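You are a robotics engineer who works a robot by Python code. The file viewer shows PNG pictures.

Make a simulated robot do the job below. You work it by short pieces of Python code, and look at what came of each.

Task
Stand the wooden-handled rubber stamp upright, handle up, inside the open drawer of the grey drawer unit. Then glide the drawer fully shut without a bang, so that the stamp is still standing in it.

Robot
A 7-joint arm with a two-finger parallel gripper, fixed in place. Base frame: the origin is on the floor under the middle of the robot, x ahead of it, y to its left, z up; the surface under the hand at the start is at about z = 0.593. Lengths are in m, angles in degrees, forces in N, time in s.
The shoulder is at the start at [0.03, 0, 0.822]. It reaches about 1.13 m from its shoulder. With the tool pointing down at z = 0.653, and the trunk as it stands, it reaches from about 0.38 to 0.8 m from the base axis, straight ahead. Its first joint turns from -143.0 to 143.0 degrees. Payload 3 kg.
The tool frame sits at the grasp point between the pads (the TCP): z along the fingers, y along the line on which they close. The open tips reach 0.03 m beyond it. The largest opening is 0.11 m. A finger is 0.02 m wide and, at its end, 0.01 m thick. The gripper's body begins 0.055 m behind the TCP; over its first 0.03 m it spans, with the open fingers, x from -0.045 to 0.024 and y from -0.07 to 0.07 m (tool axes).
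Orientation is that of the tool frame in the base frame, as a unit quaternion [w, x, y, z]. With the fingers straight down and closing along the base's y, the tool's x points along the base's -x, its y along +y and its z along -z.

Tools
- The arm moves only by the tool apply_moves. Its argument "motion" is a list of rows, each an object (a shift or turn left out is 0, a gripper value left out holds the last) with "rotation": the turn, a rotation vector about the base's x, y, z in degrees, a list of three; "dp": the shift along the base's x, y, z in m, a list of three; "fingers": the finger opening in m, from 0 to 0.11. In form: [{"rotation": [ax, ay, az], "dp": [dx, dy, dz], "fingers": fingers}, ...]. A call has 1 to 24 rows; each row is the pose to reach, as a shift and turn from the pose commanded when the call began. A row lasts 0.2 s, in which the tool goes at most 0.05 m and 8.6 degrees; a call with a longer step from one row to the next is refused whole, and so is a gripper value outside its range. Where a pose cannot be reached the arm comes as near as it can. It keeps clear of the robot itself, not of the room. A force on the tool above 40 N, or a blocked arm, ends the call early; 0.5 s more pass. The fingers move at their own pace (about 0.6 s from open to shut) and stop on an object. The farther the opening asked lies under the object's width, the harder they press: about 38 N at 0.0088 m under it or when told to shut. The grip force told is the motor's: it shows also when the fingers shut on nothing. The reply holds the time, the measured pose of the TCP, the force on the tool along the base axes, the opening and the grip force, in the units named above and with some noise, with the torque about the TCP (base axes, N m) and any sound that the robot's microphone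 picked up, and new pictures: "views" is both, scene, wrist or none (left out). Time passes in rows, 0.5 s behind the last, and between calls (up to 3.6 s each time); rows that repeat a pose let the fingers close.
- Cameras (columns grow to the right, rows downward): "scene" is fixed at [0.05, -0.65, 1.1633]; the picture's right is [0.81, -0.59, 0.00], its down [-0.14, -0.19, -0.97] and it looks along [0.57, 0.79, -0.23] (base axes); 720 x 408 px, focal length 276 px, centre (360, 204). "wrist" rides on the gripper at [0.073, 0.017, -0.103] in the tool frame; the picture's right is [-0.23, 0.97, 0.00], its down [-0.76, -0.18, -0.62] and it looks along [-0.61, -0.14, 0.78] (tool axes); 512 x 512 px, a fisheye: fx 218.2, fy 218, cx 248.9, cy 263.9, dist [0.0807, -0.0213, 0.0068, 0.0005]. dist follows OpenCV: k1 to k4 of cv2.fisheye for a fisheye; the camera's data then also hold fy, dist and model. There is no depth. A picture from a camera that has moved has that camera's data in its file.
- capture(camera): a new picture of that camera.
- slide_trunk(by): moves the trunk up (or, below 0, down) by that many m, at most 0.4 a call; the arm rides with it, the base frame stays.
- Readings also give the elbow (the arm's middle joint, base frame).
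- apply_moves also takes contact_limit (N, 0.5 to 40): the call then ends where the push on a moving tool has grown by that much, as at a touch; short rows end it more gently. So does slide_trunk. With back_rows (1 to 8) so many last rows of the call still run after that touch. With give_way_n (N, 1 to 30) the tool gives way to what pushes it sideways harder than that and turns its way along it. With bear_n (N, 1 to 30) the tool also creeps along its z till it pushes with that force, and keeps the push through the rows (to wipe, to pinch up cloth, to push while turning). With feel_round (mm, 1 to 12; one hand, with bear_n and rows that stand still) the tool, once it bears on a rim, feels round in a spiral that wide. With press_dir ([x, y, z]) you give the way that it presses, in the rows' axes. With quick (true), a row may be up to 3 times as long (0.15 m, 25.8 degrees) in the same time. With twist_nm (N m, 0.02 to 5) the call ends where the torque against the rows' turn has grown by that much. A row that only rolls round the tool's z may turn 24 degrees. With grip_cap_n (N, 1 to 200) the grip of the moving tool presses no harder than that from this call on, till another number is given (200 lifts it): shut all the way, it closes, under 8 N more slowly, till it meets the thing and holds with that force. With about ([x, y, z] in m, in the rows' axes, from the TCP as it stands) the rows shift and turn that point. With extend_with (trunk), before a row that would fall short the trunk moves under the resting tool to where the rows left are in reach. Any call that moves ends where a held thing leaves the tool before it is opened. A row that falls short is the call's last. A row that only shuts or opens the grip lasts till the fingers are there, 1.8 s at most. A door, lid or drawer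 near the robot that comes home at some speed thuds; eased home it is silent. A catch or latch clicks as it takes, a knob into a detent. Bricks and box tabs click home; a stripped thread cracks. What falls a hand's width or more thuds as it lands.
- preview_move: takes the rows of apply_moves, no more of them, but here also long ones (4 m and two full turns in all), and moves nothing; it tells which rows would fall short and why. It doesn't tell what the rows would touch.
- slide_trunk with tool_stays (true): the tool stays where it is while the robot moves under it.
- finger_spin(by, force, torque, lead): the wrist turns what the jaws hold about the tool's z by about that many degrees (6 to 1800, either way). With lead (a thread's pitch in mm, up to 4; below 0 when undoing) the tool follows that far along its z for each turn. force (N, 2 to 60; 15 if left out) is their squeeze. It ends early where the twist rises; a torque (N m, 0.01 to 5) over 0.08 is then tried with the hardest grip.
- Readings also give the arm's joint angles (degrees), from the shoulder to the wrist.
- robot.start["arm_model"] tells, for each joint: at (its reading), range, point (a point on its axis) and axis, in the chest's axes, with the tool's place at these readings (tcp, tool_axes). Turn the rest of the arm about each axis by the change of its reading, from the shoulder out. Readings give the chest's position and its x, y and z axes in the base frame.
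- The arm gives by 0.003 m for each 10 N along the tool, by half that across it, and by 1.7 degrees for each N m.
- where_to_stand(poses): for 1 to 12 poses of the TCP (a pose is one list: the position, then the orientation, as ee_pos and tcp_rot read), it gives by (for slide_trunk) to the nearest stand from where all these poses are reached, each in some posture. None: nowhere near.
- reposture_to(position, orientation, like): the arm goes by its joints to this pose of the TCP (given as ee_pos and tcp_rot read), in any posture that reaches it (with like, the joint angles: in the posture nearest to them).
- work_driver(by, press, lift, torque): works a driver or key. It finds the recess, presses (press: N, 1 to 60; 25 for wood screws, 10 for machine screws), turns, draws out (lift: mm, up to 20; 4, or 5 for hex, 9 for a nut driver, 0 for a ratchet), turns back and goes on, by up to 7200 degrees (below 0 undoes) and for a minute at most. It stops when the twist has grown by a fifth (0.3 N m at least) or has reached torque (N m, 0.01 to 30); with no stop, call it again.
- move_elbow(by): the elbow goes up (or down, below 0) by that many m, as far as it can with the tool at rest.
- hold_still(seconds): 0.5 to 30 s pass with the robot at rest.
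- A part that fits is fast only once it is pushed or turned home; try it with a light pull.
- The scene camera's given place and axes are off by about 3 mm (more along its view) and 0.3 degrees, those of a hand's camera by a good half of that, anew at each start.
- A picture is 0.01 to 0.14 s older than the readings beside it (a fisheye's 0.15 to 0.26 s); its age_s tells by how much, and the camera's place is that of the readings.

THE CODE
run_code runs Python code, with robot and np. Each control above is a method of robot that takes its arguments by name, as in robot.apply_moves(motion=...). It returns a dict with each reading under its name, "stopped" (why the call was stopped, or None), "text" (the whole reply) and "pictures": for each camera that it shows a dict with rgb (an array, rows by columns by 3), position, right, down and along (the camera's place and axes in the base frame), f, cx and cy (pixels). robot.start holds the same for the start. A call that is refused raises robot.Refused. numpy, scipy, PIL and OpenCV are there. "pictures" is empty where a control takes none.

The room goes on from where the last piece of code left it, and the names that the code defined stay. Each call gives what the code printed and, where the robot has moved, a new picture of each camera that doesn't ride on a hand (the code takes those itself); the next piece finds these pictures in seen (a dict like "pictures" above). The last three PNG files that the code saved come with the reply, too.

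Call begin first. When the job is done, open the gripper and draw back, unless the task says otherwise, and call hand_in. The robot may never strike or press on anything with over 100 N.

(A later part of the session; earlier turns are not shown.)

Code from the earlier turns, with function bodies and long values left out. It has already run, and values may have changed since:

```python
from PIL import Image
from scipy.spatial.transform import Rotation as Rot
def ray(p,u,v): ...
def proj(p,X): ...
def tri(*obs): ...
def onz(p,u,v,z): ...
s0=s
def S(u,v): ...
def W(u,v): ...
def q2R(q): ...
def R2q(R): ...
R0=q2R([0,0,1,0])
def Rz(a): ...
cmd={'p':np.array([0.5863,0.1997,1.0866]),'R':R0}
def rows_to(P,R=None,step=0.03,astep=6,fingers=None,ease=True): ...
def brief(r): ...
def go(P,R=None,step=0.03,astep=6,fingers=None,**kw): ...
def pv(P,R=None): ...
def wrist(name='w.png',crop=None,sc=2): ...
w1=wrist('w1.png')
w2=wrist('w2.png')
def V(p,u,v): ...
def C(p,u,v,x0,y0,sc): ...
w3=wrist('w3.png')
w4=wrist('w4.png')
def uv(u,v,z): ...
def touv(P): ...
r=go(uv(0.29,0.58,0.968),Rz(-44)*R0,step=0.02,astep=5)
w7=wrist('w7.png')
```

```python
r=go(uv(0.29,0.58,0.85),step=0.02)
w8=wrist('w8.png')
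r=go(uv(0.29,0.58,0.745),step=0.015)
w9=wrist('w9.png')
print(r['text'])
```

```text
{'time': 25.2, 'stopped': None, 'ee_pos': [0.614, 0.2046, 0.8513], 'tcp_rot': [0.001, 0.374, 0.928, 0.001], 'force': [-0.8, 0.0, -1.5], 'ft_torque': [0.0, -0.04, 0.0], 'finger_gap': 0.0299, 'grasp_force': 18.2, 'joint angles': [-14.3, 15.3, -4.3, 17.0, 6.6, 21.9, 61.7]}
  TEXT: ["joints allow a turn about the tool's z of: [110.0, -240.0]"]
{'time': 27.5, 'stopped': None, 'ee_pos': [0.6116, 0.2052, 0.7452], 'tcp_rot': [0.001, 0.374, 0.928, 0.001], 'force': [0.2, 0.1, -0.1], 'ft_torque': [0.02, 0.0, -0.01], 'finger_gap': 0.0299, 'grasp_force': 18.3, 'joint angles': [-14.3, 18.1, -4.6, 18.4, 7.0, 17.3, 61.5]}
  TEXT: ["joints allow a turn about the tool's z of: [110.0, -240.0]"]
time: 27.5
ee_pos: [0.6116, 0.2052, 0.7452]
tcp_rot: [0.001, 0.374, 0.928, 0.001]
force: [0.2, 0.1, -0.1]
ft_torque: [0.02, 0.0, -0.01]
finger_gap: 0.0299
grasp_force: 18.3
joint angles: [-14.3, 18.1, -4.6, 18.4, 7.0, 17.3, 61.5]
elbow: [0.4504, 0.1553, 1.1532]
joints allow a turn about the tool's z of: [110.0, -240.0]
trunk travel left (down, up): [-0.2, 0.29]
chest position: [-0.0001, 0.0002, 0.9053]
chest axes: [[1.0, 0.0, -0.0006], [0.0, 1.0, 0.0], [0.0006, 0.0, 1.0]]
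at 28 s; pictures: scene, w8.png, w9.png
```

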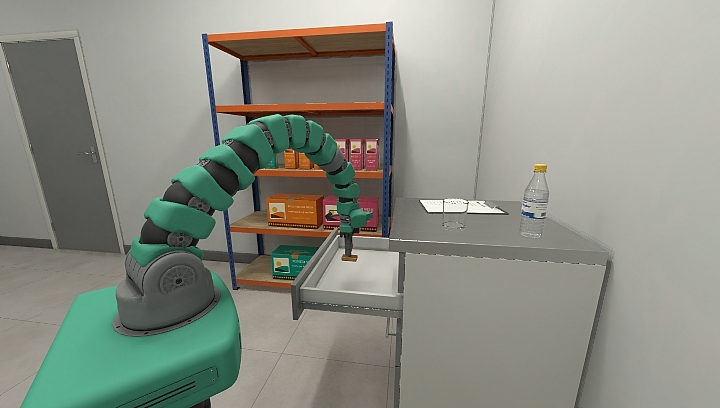

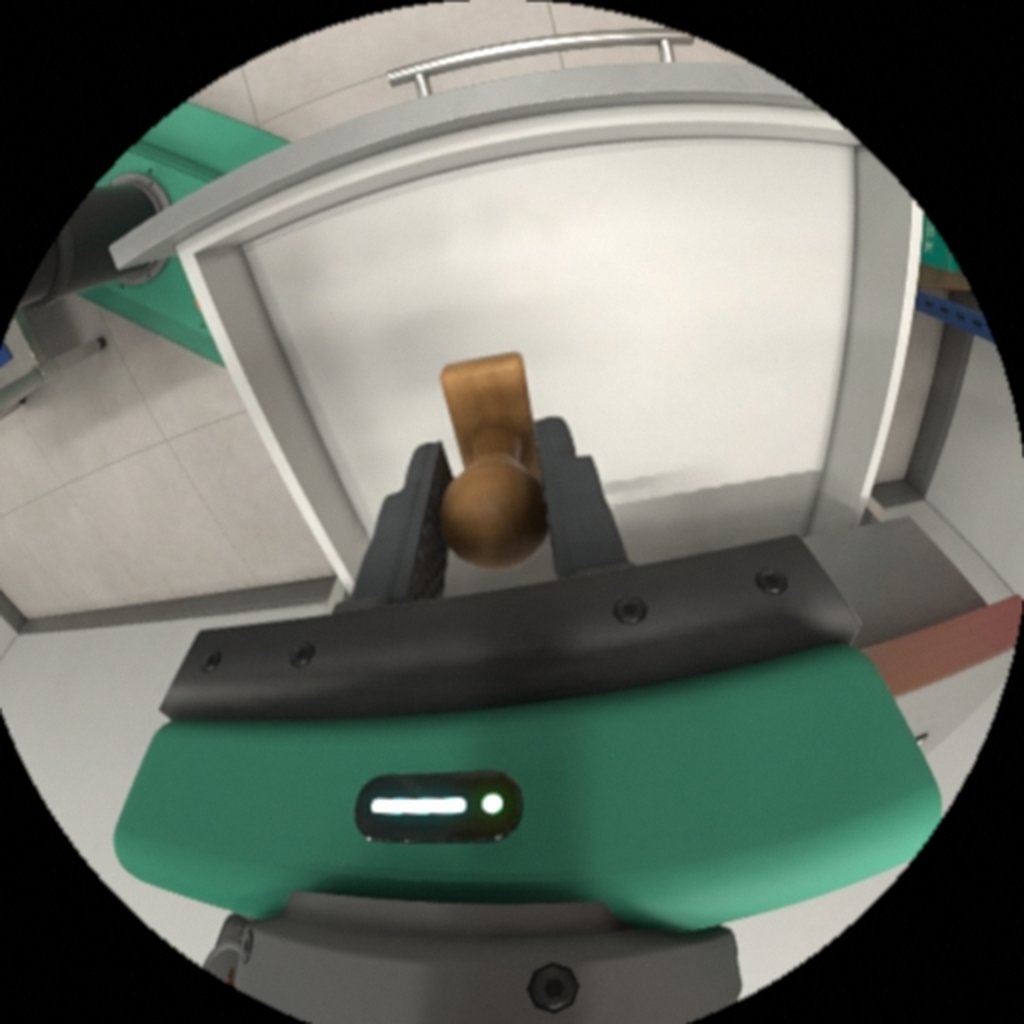

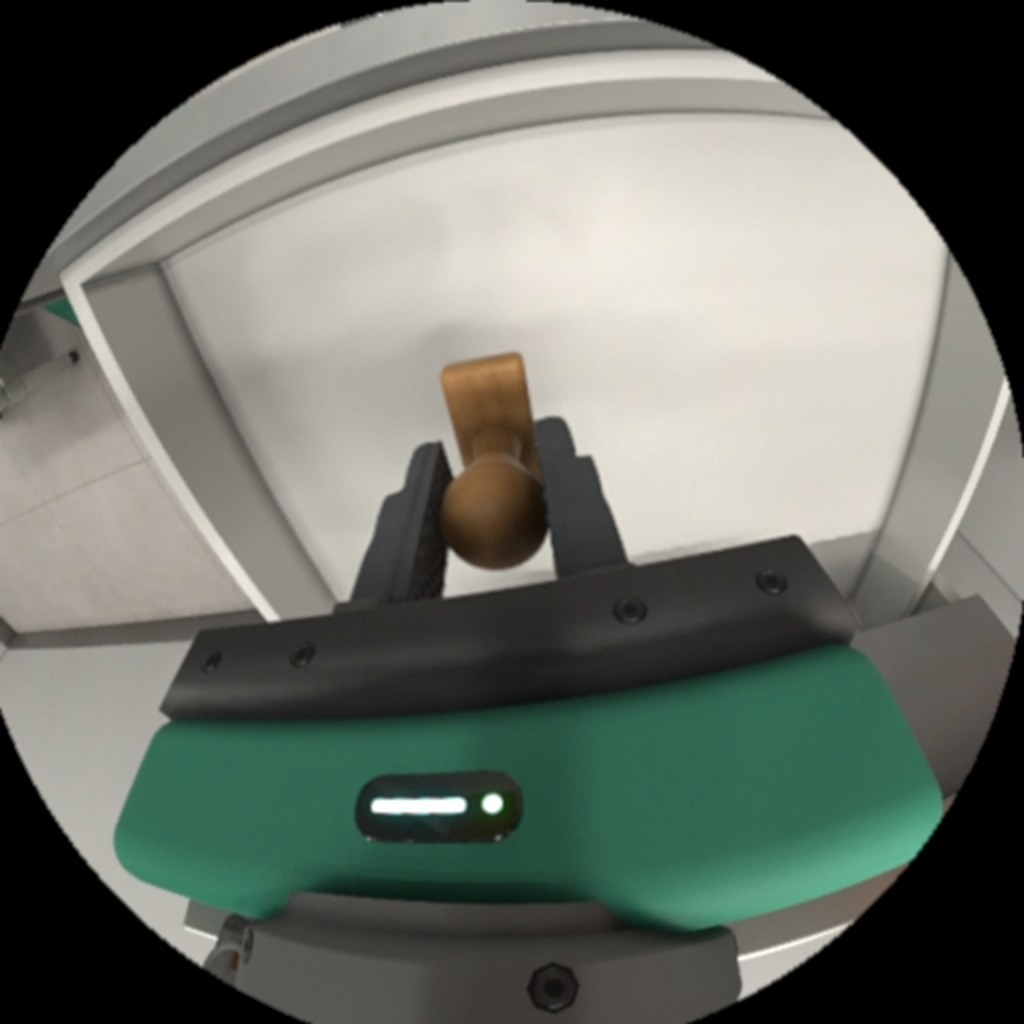

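```python
def T(n,*o):
    X,e=tri(*o);print(n,X,'uvz',touv(X),e);return X
T('floor near',V(w7,297,236),V(w8,241,247),V(w9,160,264))
T('floor far',V(w7,781,153),V(w8,857,146),W(732,372))
h1=T('handle near end',V(w7,417,116),V(w8,390,79),W(575,165))
h2=T('handle far end',V(w7,641,78),V(w8,693,39),W(703,264))
T('front near top outer',V(w7,202,232),V(w8,110,246),V(w4,892,236),W(395,91))
T('front near top inner',V(w7,209,247),V(w8,119,268),V(w4,879,234),W(385,103))
T('upper front far bottom',V(w7,846,456),V(w8,909,517),V(w9,977,595))
T('upper handle far',V(w7,721,483),V(w1,844,272),W(555,519))
r=go(uv(0.29,0.58,0.675),step=0.01,contact_limit=3)
r=robot.hold_still(seconds=1);brief(r)
```

```text
floor near [0.3962 0.1573 0.5945] uvz [0.1689 0.3914 0.5945] [0.0014, 0.0014, 0.0007]
floor far [0.7481 0.5038 0.6198] uvz [0.1727 0.8852 0.6198] [0.003, 0.0026, 0.005]
handle near end [0.4604 0.3154 0.6374] uvz [0.1025 0.5486 0.6374] [0.0006, 0.0005, 0.0005]
handle far end [0.5995 0.4651 0.6122] uvz [0.095  0.7528 0.6122] [0.001, 0.0018, 0.0008]
front near top outer [0.346  0.1499 0.6905] uvz [0.1387 0.3507 0.6905] [0.0022, 0.0024, 0.0029, 0.0029]
front near top inner [0.3557 0.138  0.6889] uvz [0.1539 0.3491 0.6889] [0.0006, 0.0019, 0.0022, 0.0016]
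upper front far bottom [1.0174 0.3231 0.6954] uvz [0.4909 0.9479 0.6954] [0.0009, 0.0003, 0.0009]
upper handle far [0.8436 0.212  0.7652] uvz [0.4466 0.7464 0.7652] [0.0013, 0.0001, 0.0012]
{'time': 31.1, 'stopped': None, 'ee_pos': [0.6135, 0.204, 0.6757], 'tcp_rot': [0.001, 0.374, 0.928, 0.001], 'force': [-0.1, 0.1, -0.4], 'ft_torque': [0.02, 0.02, -0.04], 'finger_gap': 0.0299, 'grasp_force': 18.8, 'joint angles': [-13.9, 20.5, -5.0, 18.3, 6.8, 15.0, 61.8]}
  TEXT: ["joints allow a turn about the tool's z of: [110.0, -230.0]"]
{'time': 32.1, 'stopped': None, 'ee_pos': [0.6134, 0.2041, 0.6758], 'tcp_rot': [0.001, 0.374, 0.928, 0.001], 'force': [0.3, -0.4, -0.9], 'ft_torque': [-0.03, 0.0, -0.02], 'finger_gap': 0.0299, 'grasp_force': 17.9, 'joint angles': [-13.9, 20.4, -5.0, 18.3, 6.8, 15.0, 61.8]}
  TEXT: ['mean force: [-0.15, -0.32, -0.53]']
at 32 s; pictures: scene
```

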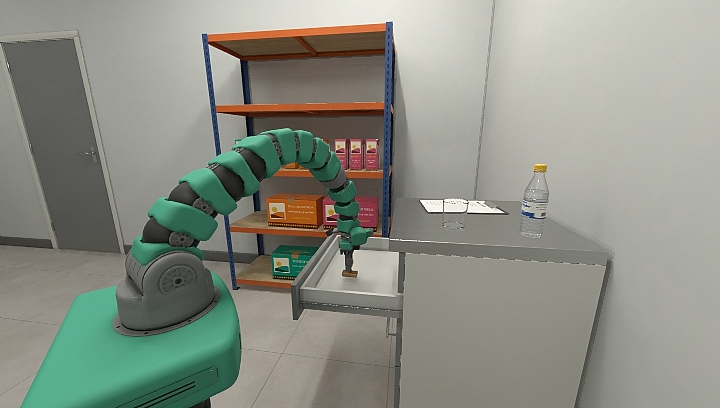

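```python
r=go(uv(0.29,0.58,0.648),step=0.0012,contact_limit=2)
r=robot.hold_still(seconds=1);brief(r)
w10=wrist('w6.png',crop=(170,150,330,310),sc=5)
Image.fromarray(robot.capture(camera='scene')['pictures']['scene']['rgb'][210:330,290:410]).resize((960,960),Image.BICUBIC).save('s.png')
```

```text
{'time': 37.1, 'stopped': "stopped in row 22: the force on the tool changed by as much as was asked; the commanded pose now lies on the row's line, as far along as the tool got", 'ee_pos': [0.6132, 0.2053, 0.6517], 'tcp_rot': [0.001, 0.374, 0.928, 0.001], 'force': [0.3, 0.1, 2.6], 'ft_torque': [-0.02, 0.04, -0.01], 'finger_gap': 0.0299, 'grasp_force': 18.4, 'joint angles': [-13.7, 21.4, -5.2, 18.1, 6.6, 14.3, 62.1]}
  TEXT: ["joints allow a turn about the tool's z of: [110.0, -230.0]", "stopped in row 22: the force on the tool changed by as much as was asked; the commanded pose now lies on the row's line, as far along as the tool got"]
{'time': 38.1, 'stopped': None, 'ee_pos': [0.6132, 0.2053, 0.6517], 'tcp_rot': [0.001, 0.374, 0.928, 0.001], 'force': [-0.1, -0.1, 3.4], 'ft_torque': [-0.05, 0.0, 0.02], 'finger_gap': 0.0299, 'grasp_force': 18.1, 'joint angles': [-13.7, 21.4, -5.2, 18.1, 6.7, 14.3, 62.1]}
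  TEXT: ['mean force: [0.02, 0.16, 1.91]']
at 39 s; pictures: scene, w6.png, s.png
```

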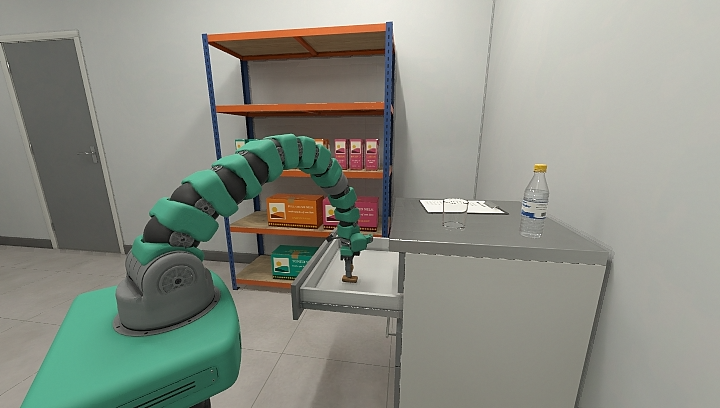

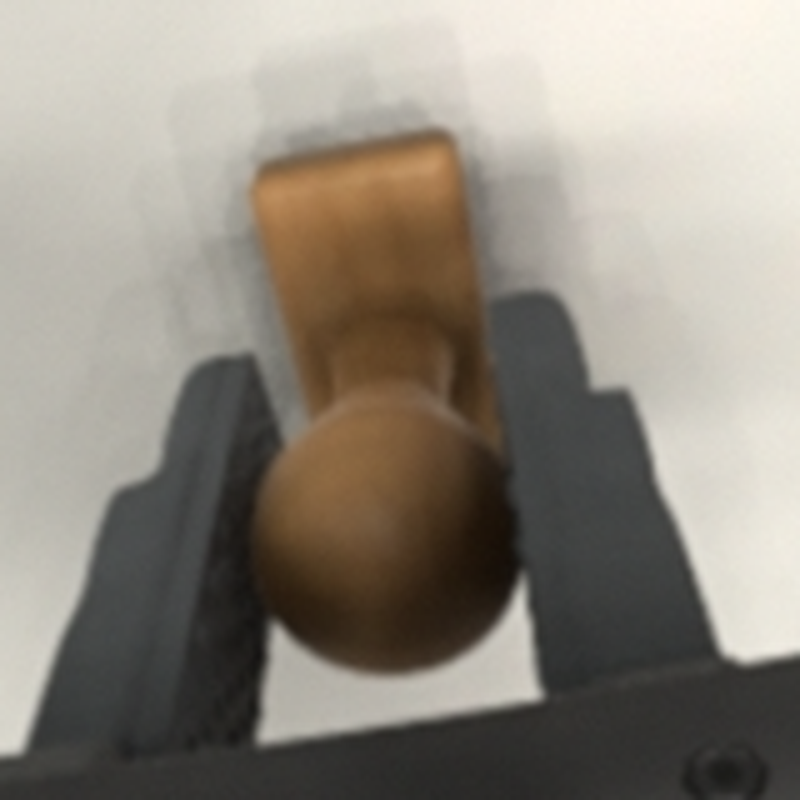

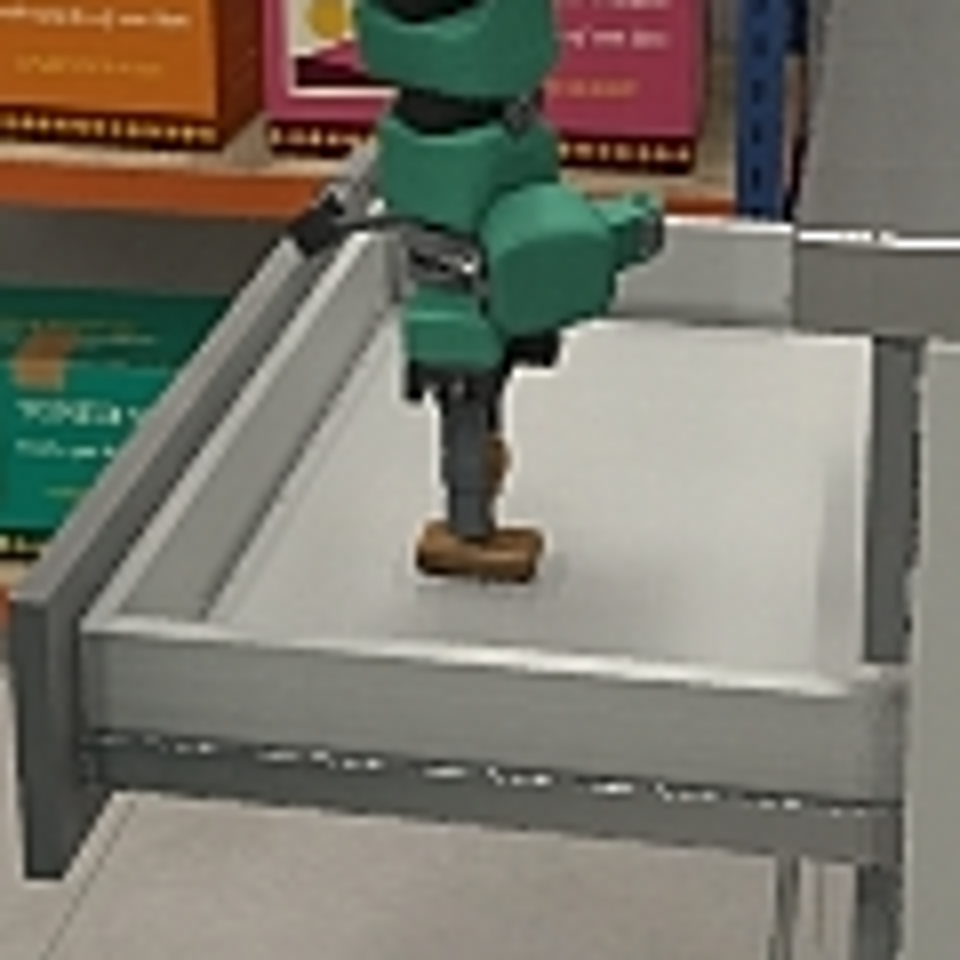

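```python
r=robot.apply_moves(motion=[{'fingers':f} for f in (0.034,0.034,0.038,0.044,0.052,0.06,0.07,0.07)]);brief(r)
r=go(cmd['p']+[0,0,0.07],step=0.008)
w11=wrist('w1.png')
r=go(uv(0.27,0.58,0.82),step=0.02)
w12=wrist('w2.png')
Image.fromarray(robot.capture(camera='scene')['pictures']['scene']['rgb'][210:330,290:410]).resize((960,960),Image.BICUBIC).save('s.png')
```

```text
{'time': 40.6, 'stopped': None, 'ee_pos': [0.6143, 0.205, 0.6521], 'tcp_rot': [-0.003, 0.374, 0.928, -0.002], 'force': [0.6, 0.3, -0.7], 'ft_torque': [-0.01, 0.0, -0.02], 'finger_gap': 0.0702, 'grasp_force': 0.0, 'joint angles': [-13.6, 21.5, -5.2, 18.0, 6.6, 14.6, 62.1]}
  TEXT: ['mean force: [0.03, 0.09, 0.51]', "joints allow a turn about the tool's z of: [110.0, -230.0]"]
{'time': 42.9, 'stopped': None, 'ee_pos': [0.6138, 0.2068, 0.7208], 'tcp_rot': [-0.003, 0.374, 0.928, -0.002], 'force': [0.4, 0.6, 0.1], 'ft_torque': [-0.02, 0.01, 0.02], 'finger_gap': 0.0702, 'grasp_force': 0.1, 'joint angles': [-14.0, 19.0, -5.0, 18.2, 7.1, 16.8, 61.6]}
  TEXT: ["joints allow a turn about the tool's z of: [110.0, -240.0]"]
{'time': 45.0, 'stopped': None, 'ee_pos': [0.6017, 0.2191, 0.82], 'tcp_rot': [-0.001, 0.374, 0.928, -0.002], 'force': [-0.2, 0.0, 0.3], 'ft_torque': [-0.01, -0.02, 0.03], 'finger_gap': 0.0702, 'grasp_force': 0.1, 'joint angles': [-15.1, 15.7, -5.3, 18.0, 8.3, 20.3, 62.7]}
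  TEXT: ["joints allow a turn about the tool's z of: [110.0, -240.0]"]
at 45 s; pictures: scene, w1.png, w2.png, s.png
```

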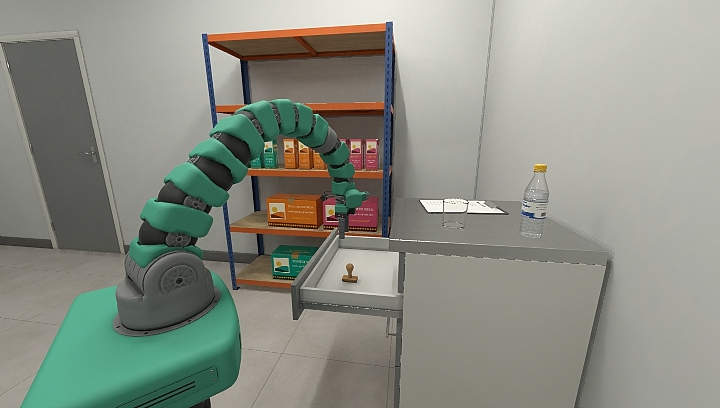

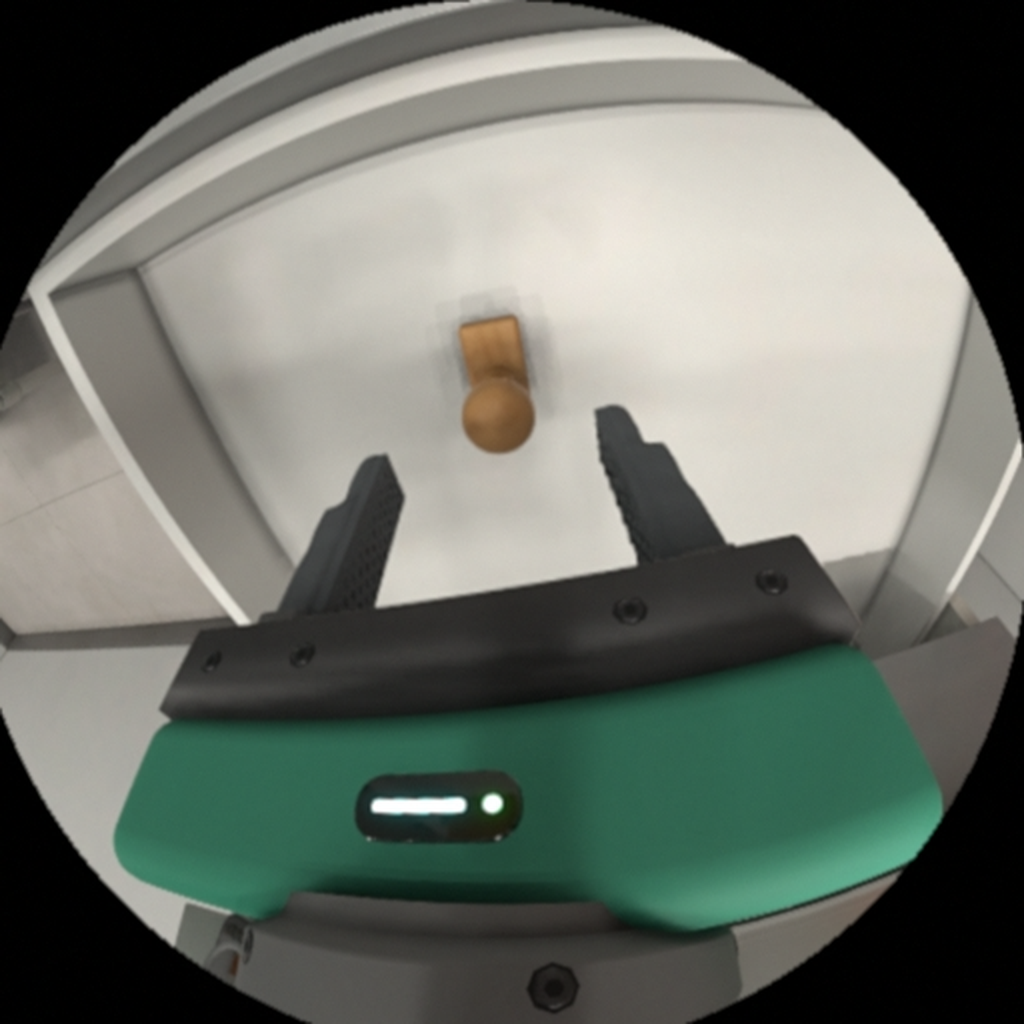

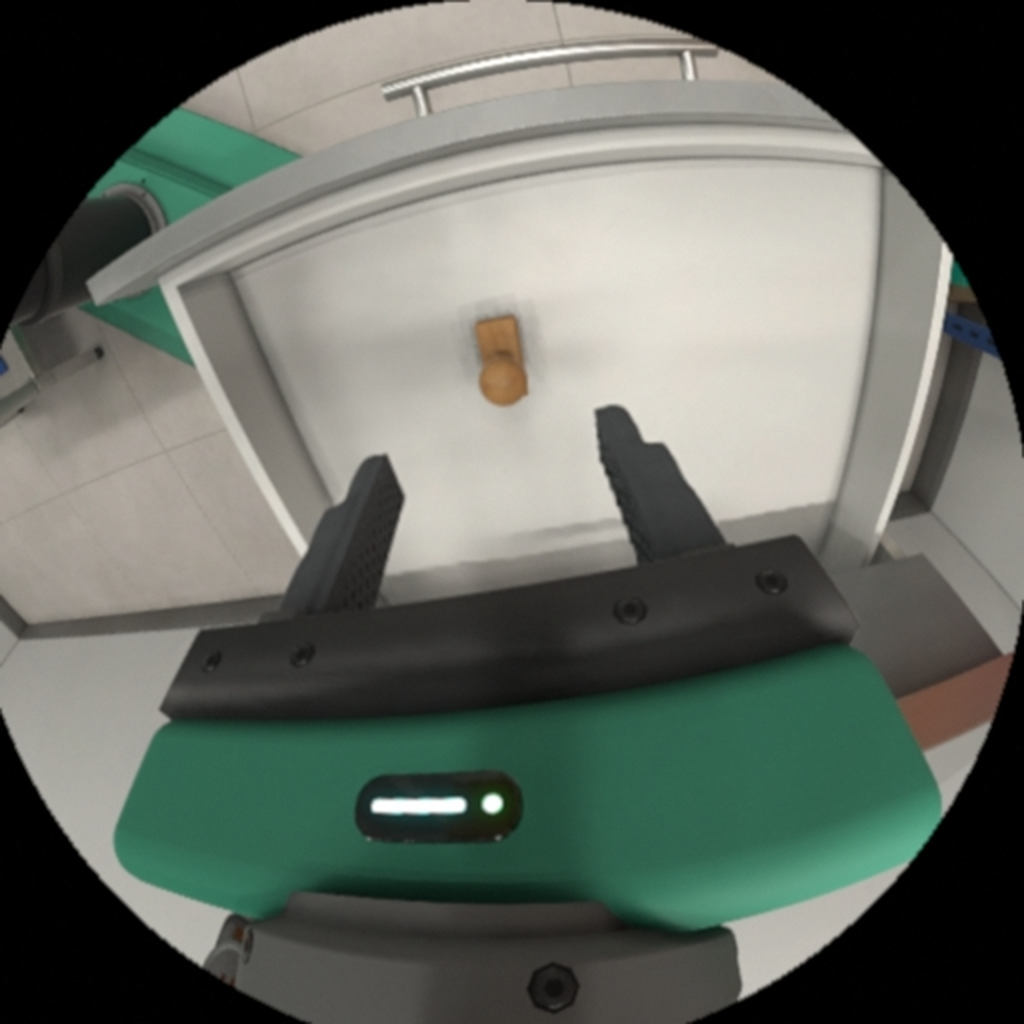

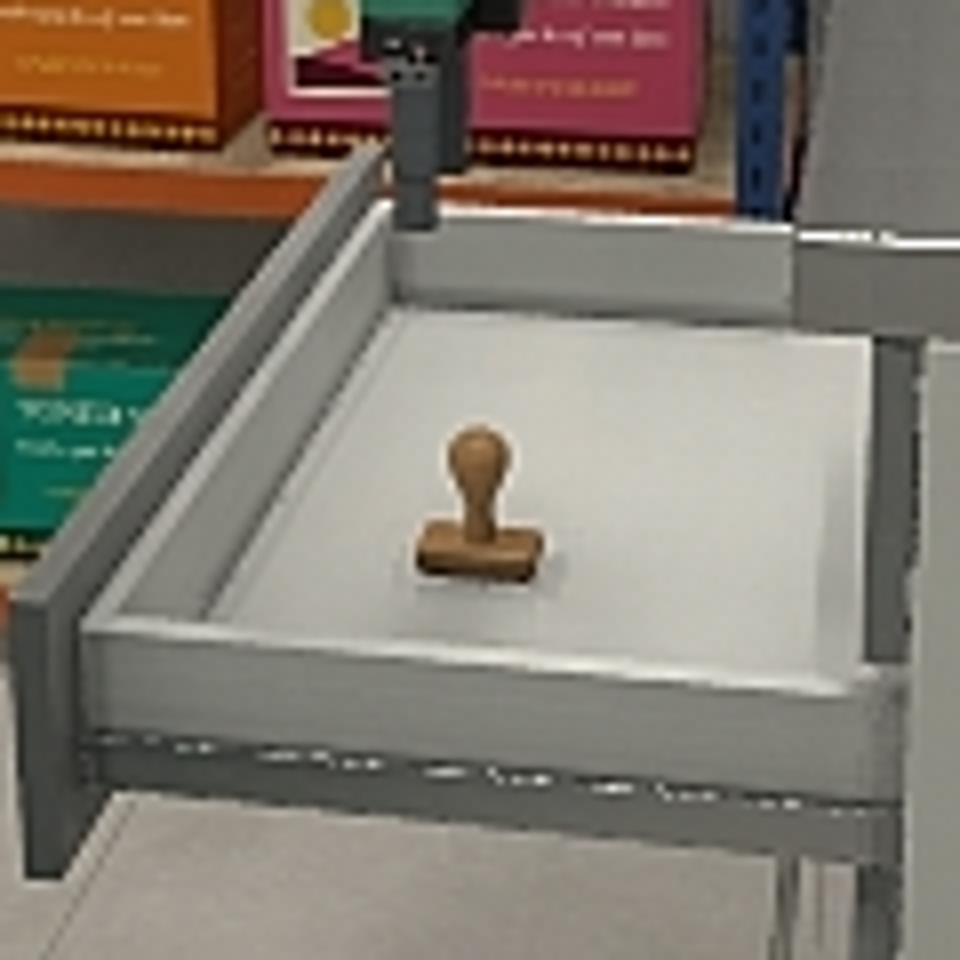

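```python
T('handle near end',V(w7,417,116),V(w8,390,79),V(w12,383,94),W(575,165))
T('handle far end',V(w7,641,78),V(w8,693,39),V(w12,718,51),W(703,264))
T('ball',V(w11,498.5,416),V(w12,503,382),C(s0,479,453,290,210,8))
U=np.array([0.70711,-0.70711,0]);Vv=np.array([0.70711,0.70711,0]);Z=np.array([0,0,1.])
def Rt(t,roll):
    return Rot.from_rotvec(-Vv*t,degrees=True)*Rz(-45+roll)*R0
print(Rt(60,0).as_matrix().round(2))
for t in (45,60,75,90):
    for roll in (0,90,-90,180):
        q=R2q(Rt(t,roll))
        print(t,roll,robot.where_to_stand(poses=[list(map(float,uv(u,0.63,0.64)))+q for u in (0.03,0.15,0.3,0.47)])['text'])
```

```text
handle near end [0.4606 0.3151 0.6378] uvz [0.1029 0.5485 0.6378] [0.0005, 0.0005, 0.0008, 0.0007]
handle far end [0.5998 0.4631 0.6164] uvz [0.0967 0.7516 0.6164] [0.0016, 0.0011, 0.0021, 0.0016]
ball [0.6141 0.2035 0.6604] uvz [0.2903 0.5781 0.6604] [0.001, 0.0013, 0.0018]
[[-0.35  0.71  0.61]
 [ 0.35  0.71 -0.61]
 [-0.87  0.   -0.5 ]]
45 0 by: 0.0
45 90 by: 0.0
45 -90 by: 0.0
45 180 by: 0.0
60 0 by: 0.0
60 90 by: 0.0
60 -90 by: 0.0
60 180 by: 0.0
75 0 by: 0.0
75 90 by: 0.0
75 -90 by: 0.0
75 180 by: 0.0
90 0 by: 0.0
90 90 by: 0.0
90 -90 by: 0.0
90 180 by: 0.0
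at 45 s; pictures: scene
```

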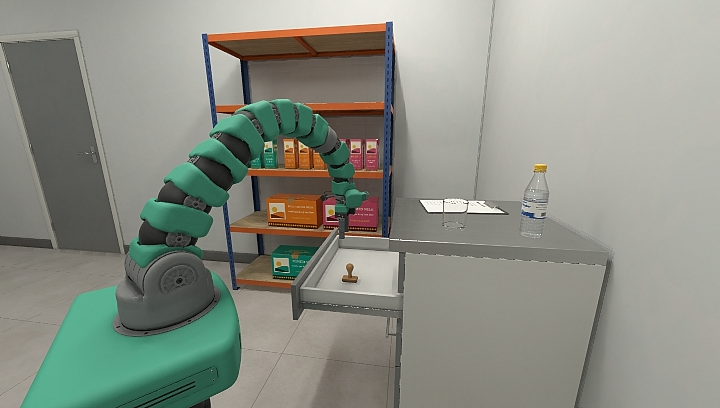

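```python
def pvpath(poses):
    rows=[{'dp':list(map(float,np.array(P)-cmd['p'])),'rotation':list(map(float,(R*cmd['R'].inv()).as_rotvec(degrees=True)))} for P,R in poses]
    r=robot.preview_move(motion=rows);print(r['text']);return r
for t in (60,75,90):
  for roll in (90,-90):
    print('t',t,'roll',roll)
    R=Rt(t,roll)
    r=pvpath([(uv(0.05,0.64,0.84),Rt(0,roll)),(uv(0.03,0.64,0.80),R),(uv(0.02,0.64,0.63),R)]+[(uv(u,0.64,0.63),R) for u in (0.08,0.15,0.25,0.35,0.45)])
print(r.keys())
```

```text
t 60 roll 90
every row is in reach
t 60 roll -90
would fall short: row 2, 3, 4, 5, 6, 7, 8 (row 2: joint 7 at its end (1 is at the shoulder); short by 0.045 m and 67.0 degrees; another posture of the arm reaches the last pose; with extend_with the robot looks for a place from which the rows are in reach)
t 75 roll 90
every row is in reach
t 75 roll -90
would fall short: row 2, 3, 4, 5, 6, 7, 8 (row 2: joint 7 at its end (1 is at the shoulder); short by 0.045 m and 83.0 degrees; another posture of the arm reaches the last pose; with extend_with the robot looks for a place from which the rows are in reach)
t 90 roll 90
every row is in reach
t 90 roll -90
would fall short: row 2, 3, 4, 5, 6, 7, 8 (row 2: joint 7 at its end (1 is at the shoulder); short by 0.045 m and 100.0 degrees; another posture of the arm reaches the last pose; with extend_with the robot looks for a place from which the rows are in reach)
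dict_keys(['stopped', 'text', 'would fall short', 'pictures'])
at 45 s; pictures: scene
```

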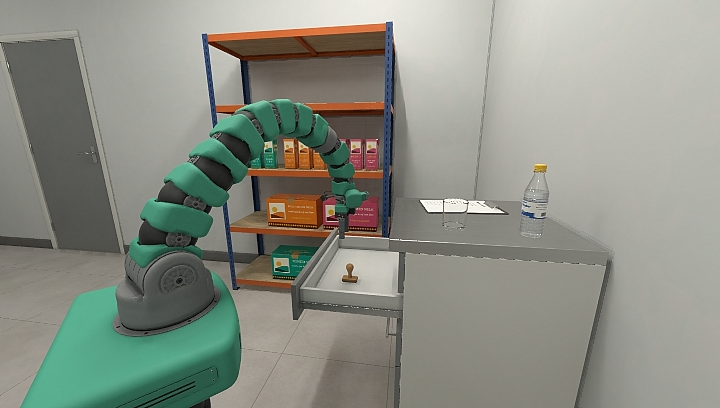

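```python
r=go(uv(0.05,0.64,0.84),Rt(0,90),step=0.025,astep=6)
w13=wrist('w1.png')
r=go(uv(0.02,0.64,0.80),Rt(90,90),step=0.02,astep=4)
w14=wrist('w2.png')
print(r['elbow'],touv(r['elbow']))
```

```text
{'time': 48.9, 'stopped': None, 'ee_pos': [0.4884, 0.4165, 0.8408], 'tcp_rot': [0.001, -0.382, 0.924, -0.001], 'force': [0.3, 0.3, -1.1], 'ft_torque': [0.02, -0.04, 0.0], 'finger_gap': 0.0702, 'grasp_force': 0.0, 'joint angles': [-36.5, 15.7, -5.1, 17.0, 7.3, 21.6, -4.1]}
  TEXT: ["joints allow a turn about the tool's z of: [170.0, -170.0]"]
{'time': 54.5, 'stopped': None, 'ee_pos': [0.4678, 0.4385, 0.8], 'tcp_rot': [-0.271, 0.268, -0.654, 0.654], 'force': [-1.2, 0.0, -0.5], 'ft_torque': [-0.01, -0.01, -0.02], 'finger_gap': 0.0702, 'grasp_force': 0.1, 'joint angles': [-46.8, 28.7, -18.5, 10.2, -62.2, 39.5, 44.1]}
  TEXT: ["joints allow a turn about the tool's z of: [120.0, -210.0]"]
[0.2077, 0.4606, 0.9654] [-0.1788  0.4726  0.9654]
at 55 s; pictures: scene, w1.png, w2.png
```

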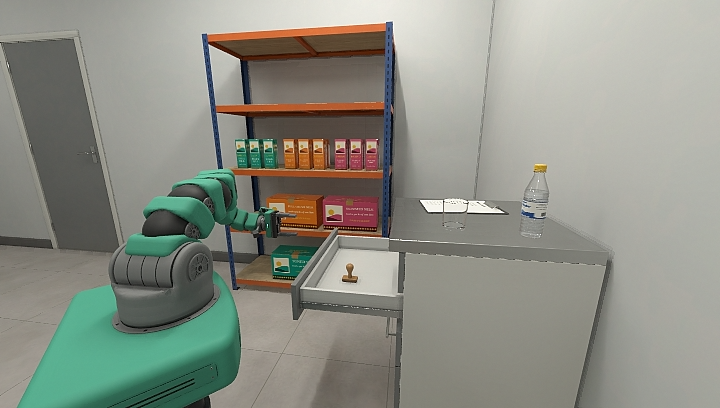

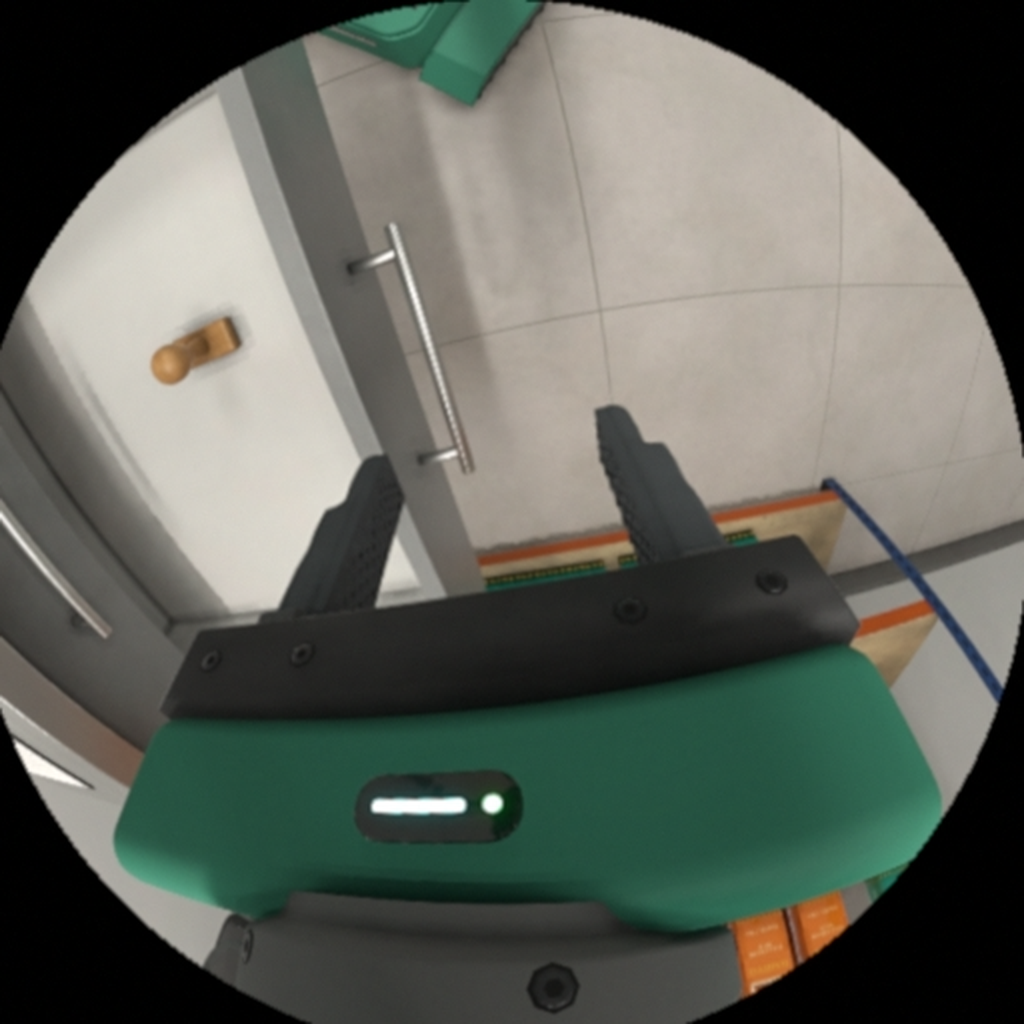

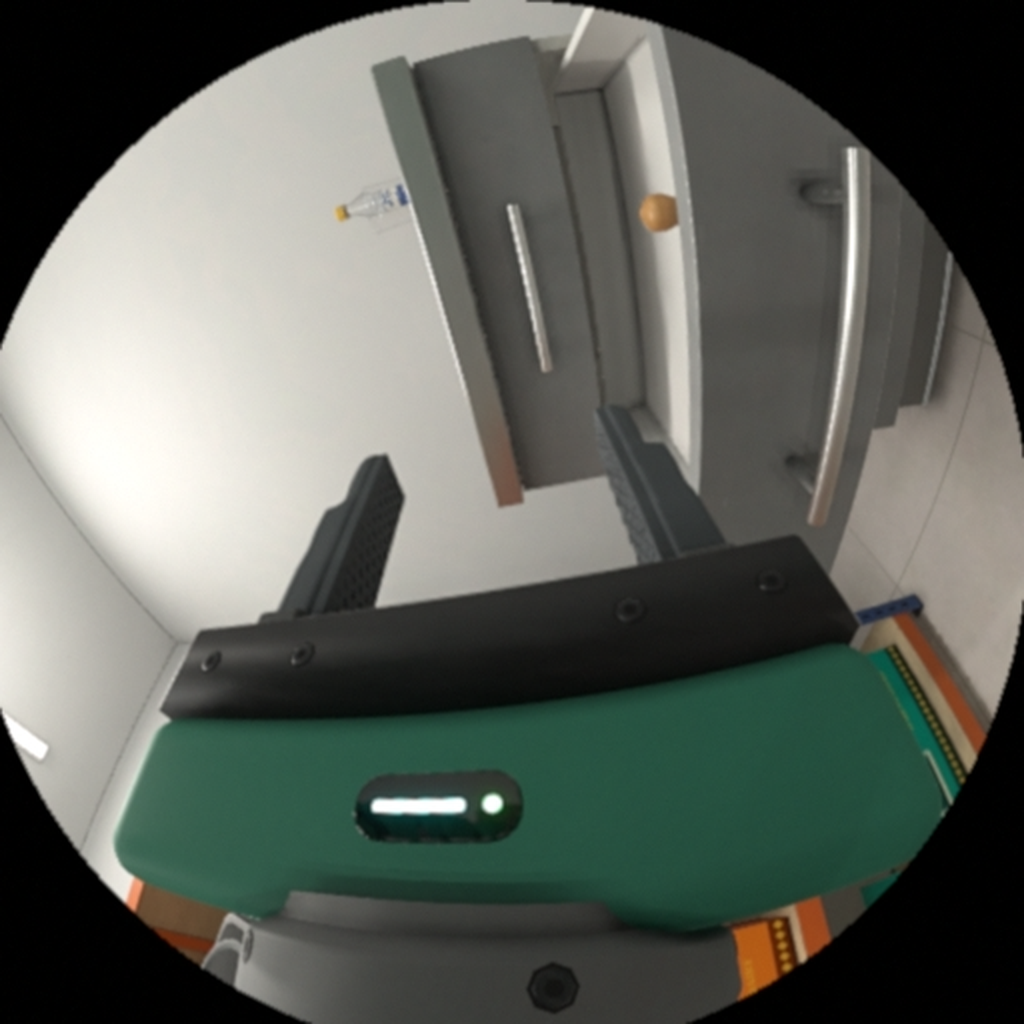

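```python
h1=T('handle near end',V(w7,417,116),V(w12,383,94),V(w13,392,226),V(w14,857,149))
h2=T('handle far end',V(w7,641,78),V(w12,718,51),V(w13,469,471),V(w14,816,523))
h1b=T('handle near end',V(w13,392,226),V(w14,857,149))
h2b=T('handle far end',V(w13,469,471),V(w14,816,523))
T('post near foot',V(w13,351,268),V(w14,812,190))
T('post far foot',V(w13,421,459),V(w14,794,461))
g1=T('upper near',V(w1,659,287),V(w2,575,472),W(408,445),V(w14,513,206))
g2=T('upper far',V(w7,721,483),V(w1,844,272),W(555,519),V(w14,547,371),V(w13,108,635))
print('h->g',touv((g1+g2)/2)-touv((h1+h2)/2))
R=Rt(82,90)
pvpath([(uv(0.02,0.645,0.63),R)]+[(uv(u,0.645,0.63),R) for u in (0.08,0.15,0.25,0.35,0.45)])
```

```text
handle near end [0.4577 0.3162 0.6265] uvz [0.1001 0.5472 0.6265] [0.0007, 0.0011, 0.0019, 0.0009]
handle far end [0.5996 0.4579 0.6263] uvz [0.1002 0.7478 0.6263] [0.0023, 0.0012, 0.002, 0.0012]
handle near end [0.4595 0.315  0.6236] uvz [0.1022 0.5477 0.6236] [0.0006, 0.0006]
handle far end [0.603  0.4581 0.6232] uvz [0.1025 0.7503 0.6232] [0.001, 0.001]
post near foot [0.4989 0.3018 0.6223] uvz [0.1394 0.5662 0.6223] [0.0005, 0.0005]
post far foot [0.6138 0.4165 0.6225] uvz [0.1395 0.7285 0.6225] [0.0001, 0.0001]
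upper near [0.7057 0.0694 0.7614] uvz [0.4499 0.5481 0.7614] [0.0016, 0.0009, 0.0004, 0.0009]
upper far [0.8447 0.2119 0.7638] uvz [0.4475 0.7471 0.7638] [0.0013, 0.0007, 0.0013, 0.0012, 0.0012]
h->g [3.486e-01 1.000e-04 1.362e-01]
every row is in reach
at 55 s; pictures: scene
```

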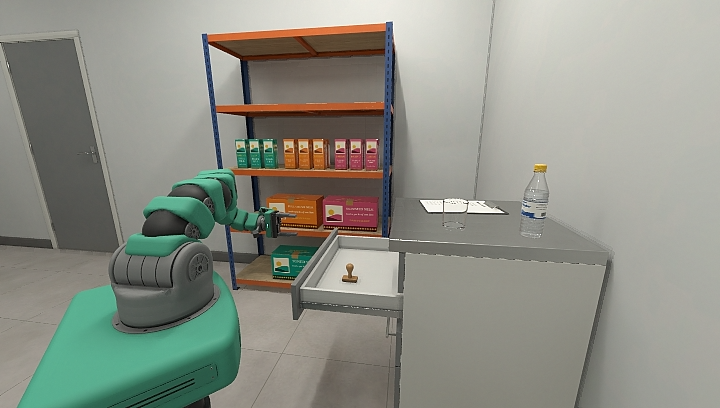

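```python
R=Rt(90,90)
pvpath([(uv(0.02,0.648,0.624),R)]+[(uv(u,0.648,0.624),R) for u in (0.08,0.15,0.25,0.35,0.45)])
r=go(uv(0.03,0.648,0.624),R,step=0.015,fingers=0.05)
w15=wrist('w1.png')
print(r['text'])
print(proj(w15,[uv(0.101,0.548,0.624),uv(0.101,0.749,0.624)])*2)
```

```text
would fall short: row 1, 2 (row 1: joint 2 at its end (1 is at the shoulder); short by 0.016 m and 0.0 degrees; another posture of the arm reaches the last pose; with extend_with the robot looks for a place from which the rows are in reach)
{'time': 57.9, 'stopped': None, 'ee_pos': [0.4783, 0.4372, 0.6346], 'tcp_rot': [-0.273, 0.268, -0.652, 0.654], 'force': [-0.5, 0.6, 0.7], 'ft_torque': [0.0, -0.04, 0.02], 'finger_gap': 0.05, 'grasp_force': 0.0, 'joint angles': [-65.2, 37.4, -3.7, 4.2, -74.4, 37.6, 42.9]}
  TEXT: ['out of reach, approached as far as the arm can: row 12 (row 12: joint 2, 6 at its end (1 is at the shoulder); short by 0.011 m and 0.0 degrees)', "joints allow a turn about the tool's z of: [130.0, -210.0]"]
time: 57.9
ee_pos: [0.4783, 0.4372, 0.6346]
tcp_rot: [-0.273, 0.268, -0.652, 0.654]
force: [-0.5, 0.6, 0.7]
ft_torque: [0.0, -0.04, 0.02]
finger_gap: 0.05
grasp_force: 0.0
joint angles: [-65.2, 37.4, -3.7, 4.2, -74.4, 37.6, 42.9]
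elbow: [0.1987, 0.4665, 0.794]
out of reach, approached as far as the arm can: row 12 (row 12: joint 2, 6 at its end (1 is at the shoulder); short by 0.011 m and 0.0 degrees)
joints allow a turn about the tool's z of: [130.0, -210.0]
trunk travel left (down, up): [-0.206, 0.284]
chest position: [0.0014, -0.0004, 0.9095]
chest axes: [[1.0, 0.0, -0.0004], [0.0, 1.0, -0.0001], [0.0004, 0.0001, 1.0]]
[[467.57741812 156.35685852]
 [562.56460624 573.81723613]]
at 58 s; pictures: scene, w1.png
```

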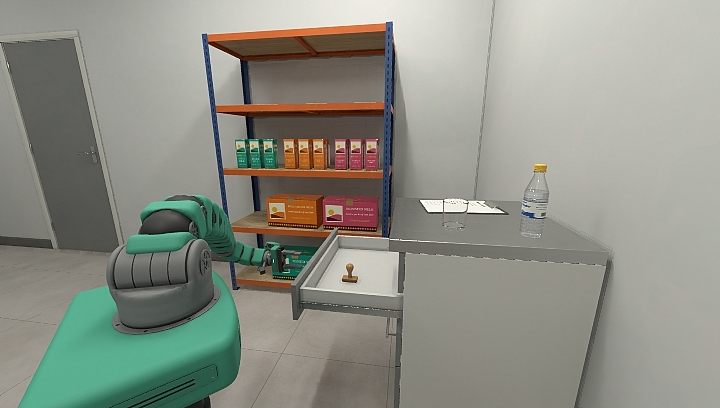

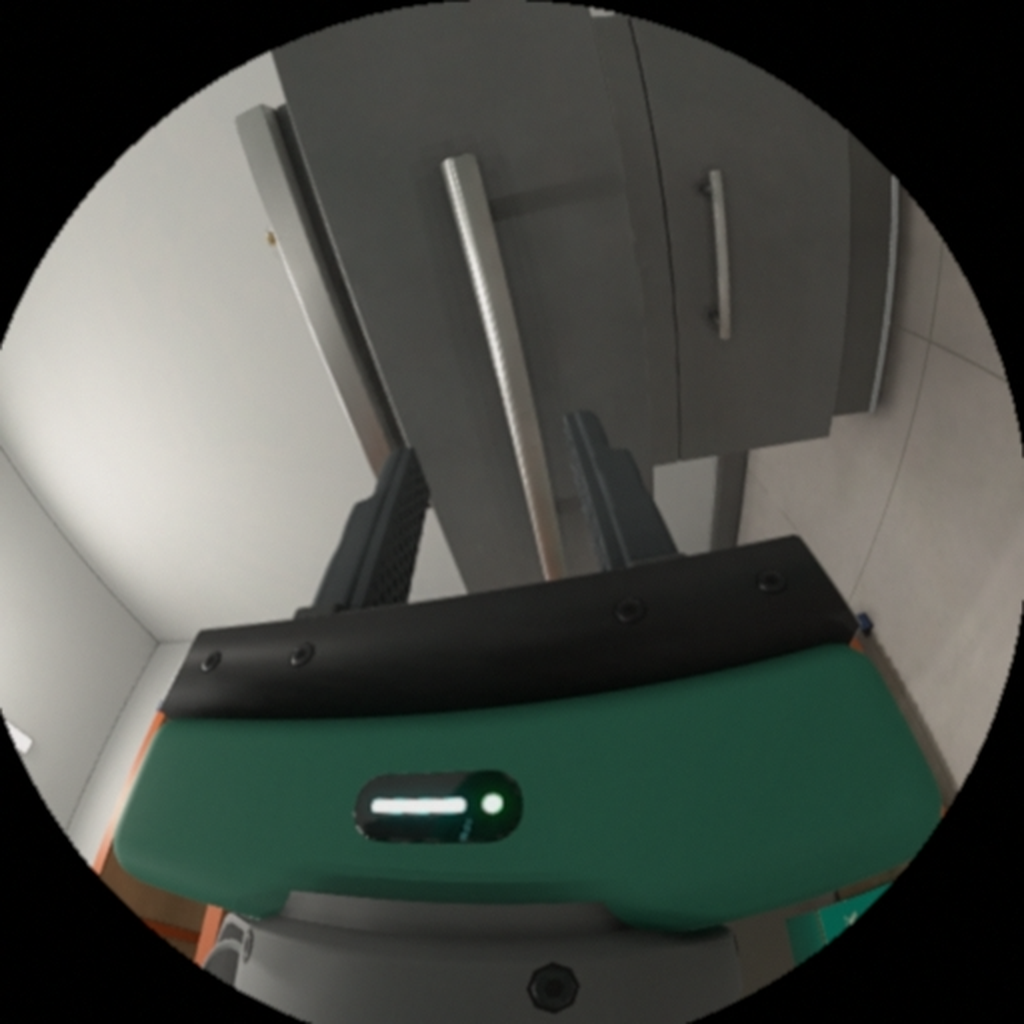

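```python
print('chest corners',onz(s0,238,330,0.80),onz(s0,222,278,0.80))
r=robot.slide_trunk(by=-0.10,tool_stays=True);print(r['text'])
r=robot.apply_moves(motion=[{'dp':[0,0,0]}]*2);brief(r)
cmd['p']=np.array(r['ee_pos']);cmd['R']=q2R(r['tcp_rot'])
print(touv(cmd['p']))
for t in (90,84):
    R=Rt(t,90)
    pvpath([(uv(0.03,0.648,0.624),R)]+[(uv(u,0.648,0.624),R) for u in (0.08,0.15,0.25,0.35,0.45)])
```

```text
chest corners [ 0.1304 -0.1344  0.8   ] [0.1446 0.1085 0.8   ]
time: 60.5
ee_pos: [0.4795, 0.4368, 0.6357]
tcp_rot: [-0.273, 0.268, -0.652, 0.654]
force: [-0.1, 0.1, 0.0]
ft_torque: [0.0, -0.01, 0.03]
finger_gap: 0.05
grasp_force: 0.1
joint angles: [-65.0, 31.2, -4.1, 9.9, -70.3, 36.9, 47.2]
elbow: [0.2044, 0.4791, 0.812]
trunk travel left (down, up): [-0.106, 0.384]
chest position: [0.0003, 0.0003, 0.8138]
chest axes: [[1.0, 0.0, -0.0004], [0.0, 1.0, -0.0001], [0.0004, 0.0001, 1.0]]
{'time': 60.9, 'stopped': None, 'ee_pos': [0.4795, 0.4368, 0.6354], 'tcp_rot': [-0.273, 0.268, -0.652, 0.654], 'force': [-0.1, -0.3, -0.1], 'ft_torque': [-0.01, -0.04, 0.01], 'finger_gap': 0.05, 'grasp_force': 0.0, 'joint angles': [-65.0, 31.2, -4.1, 9.9, -70.3, 36.9, 47.2]}
  TEXT: ['mean force: [0.12, 0.17, -0.56]', "joints allow a turn about the tool's z of: [140.0, -220.0]"]
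[0.0302 0.6479 0.6354]
every row is in reach
every row is in reach
at 61 s; pictures: scene
```

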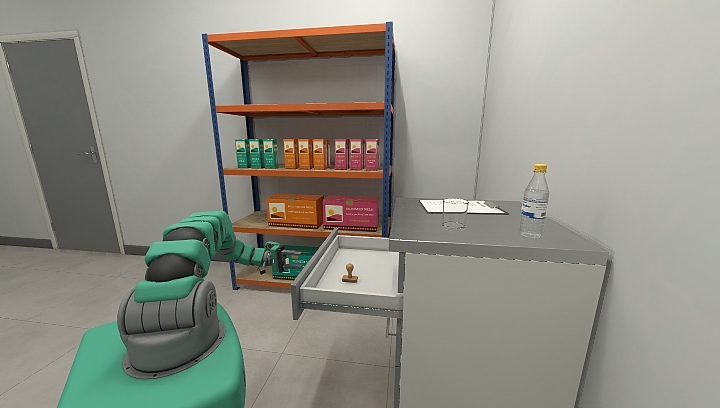

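```python
R=Rt(90,90)
r=go(uv(0.04,0.648,0.625),R,step=0.005)
print(touv(r['ee_pos']))
r=go(uv(0.092,0.648,0.625),R,step=0.005,contact_limit=3)
print(touv(r['ee_pos']))
w16=wrist('w1.png')
print(proj(w16,[uv(0.101,0.548,0.624),uv(0.101,0.648,0.624),uv(0.101,0.749,0.624)])*2)
```

```text
{'time': 61.9, 'stopped': None, 'ee_pos': [0.487, 0.4296, 0.625], 'tcp_rot': [0.27, -0.27, 0.655, -0.652], 'force': [0.5, 0.1, 0.2], 'ft_torque': [0.01, 0.02, 0.05], 'finger_gap': 0.05, 'grasp_force': 0.1, 'joint angles': [-64.5, 31.5, -3.9, 9.9, -70.5, 36.5, 47.9]}
  TEXT: ["joints allow a turn about the tool's z of: [140.0, -220.0]"]
[0.0406 0.6481 0.625 ]
{'time': 64.6, 'stopped': None, 'ee_pos': [0.5225, 0.3929, 0.6252], 'tcp_rot': [0.27, -0.271, 0.654, -0.652], 'force': [0.6, 0.1, -0.2], 'ft_torque': [-0.01, 0.01, -0.02], 'finger_gap': 0.05, 'grasp_force': 0.0, 'joint angles': [-62.0, 30.6, -2.6, 11.9, -72.8, 34.8, 51.5]}
  TEXT: ["joints allow a turn about the tool's z of: [140.0, -220.0]"]
[0.0916 0.6473 0.6252]
[[406.68383567 138.13203448]
 [506.35778912 495.16297103]
 [553.08468612 671.40417725]]
at 65 s; pictures: scene, w1.png
```

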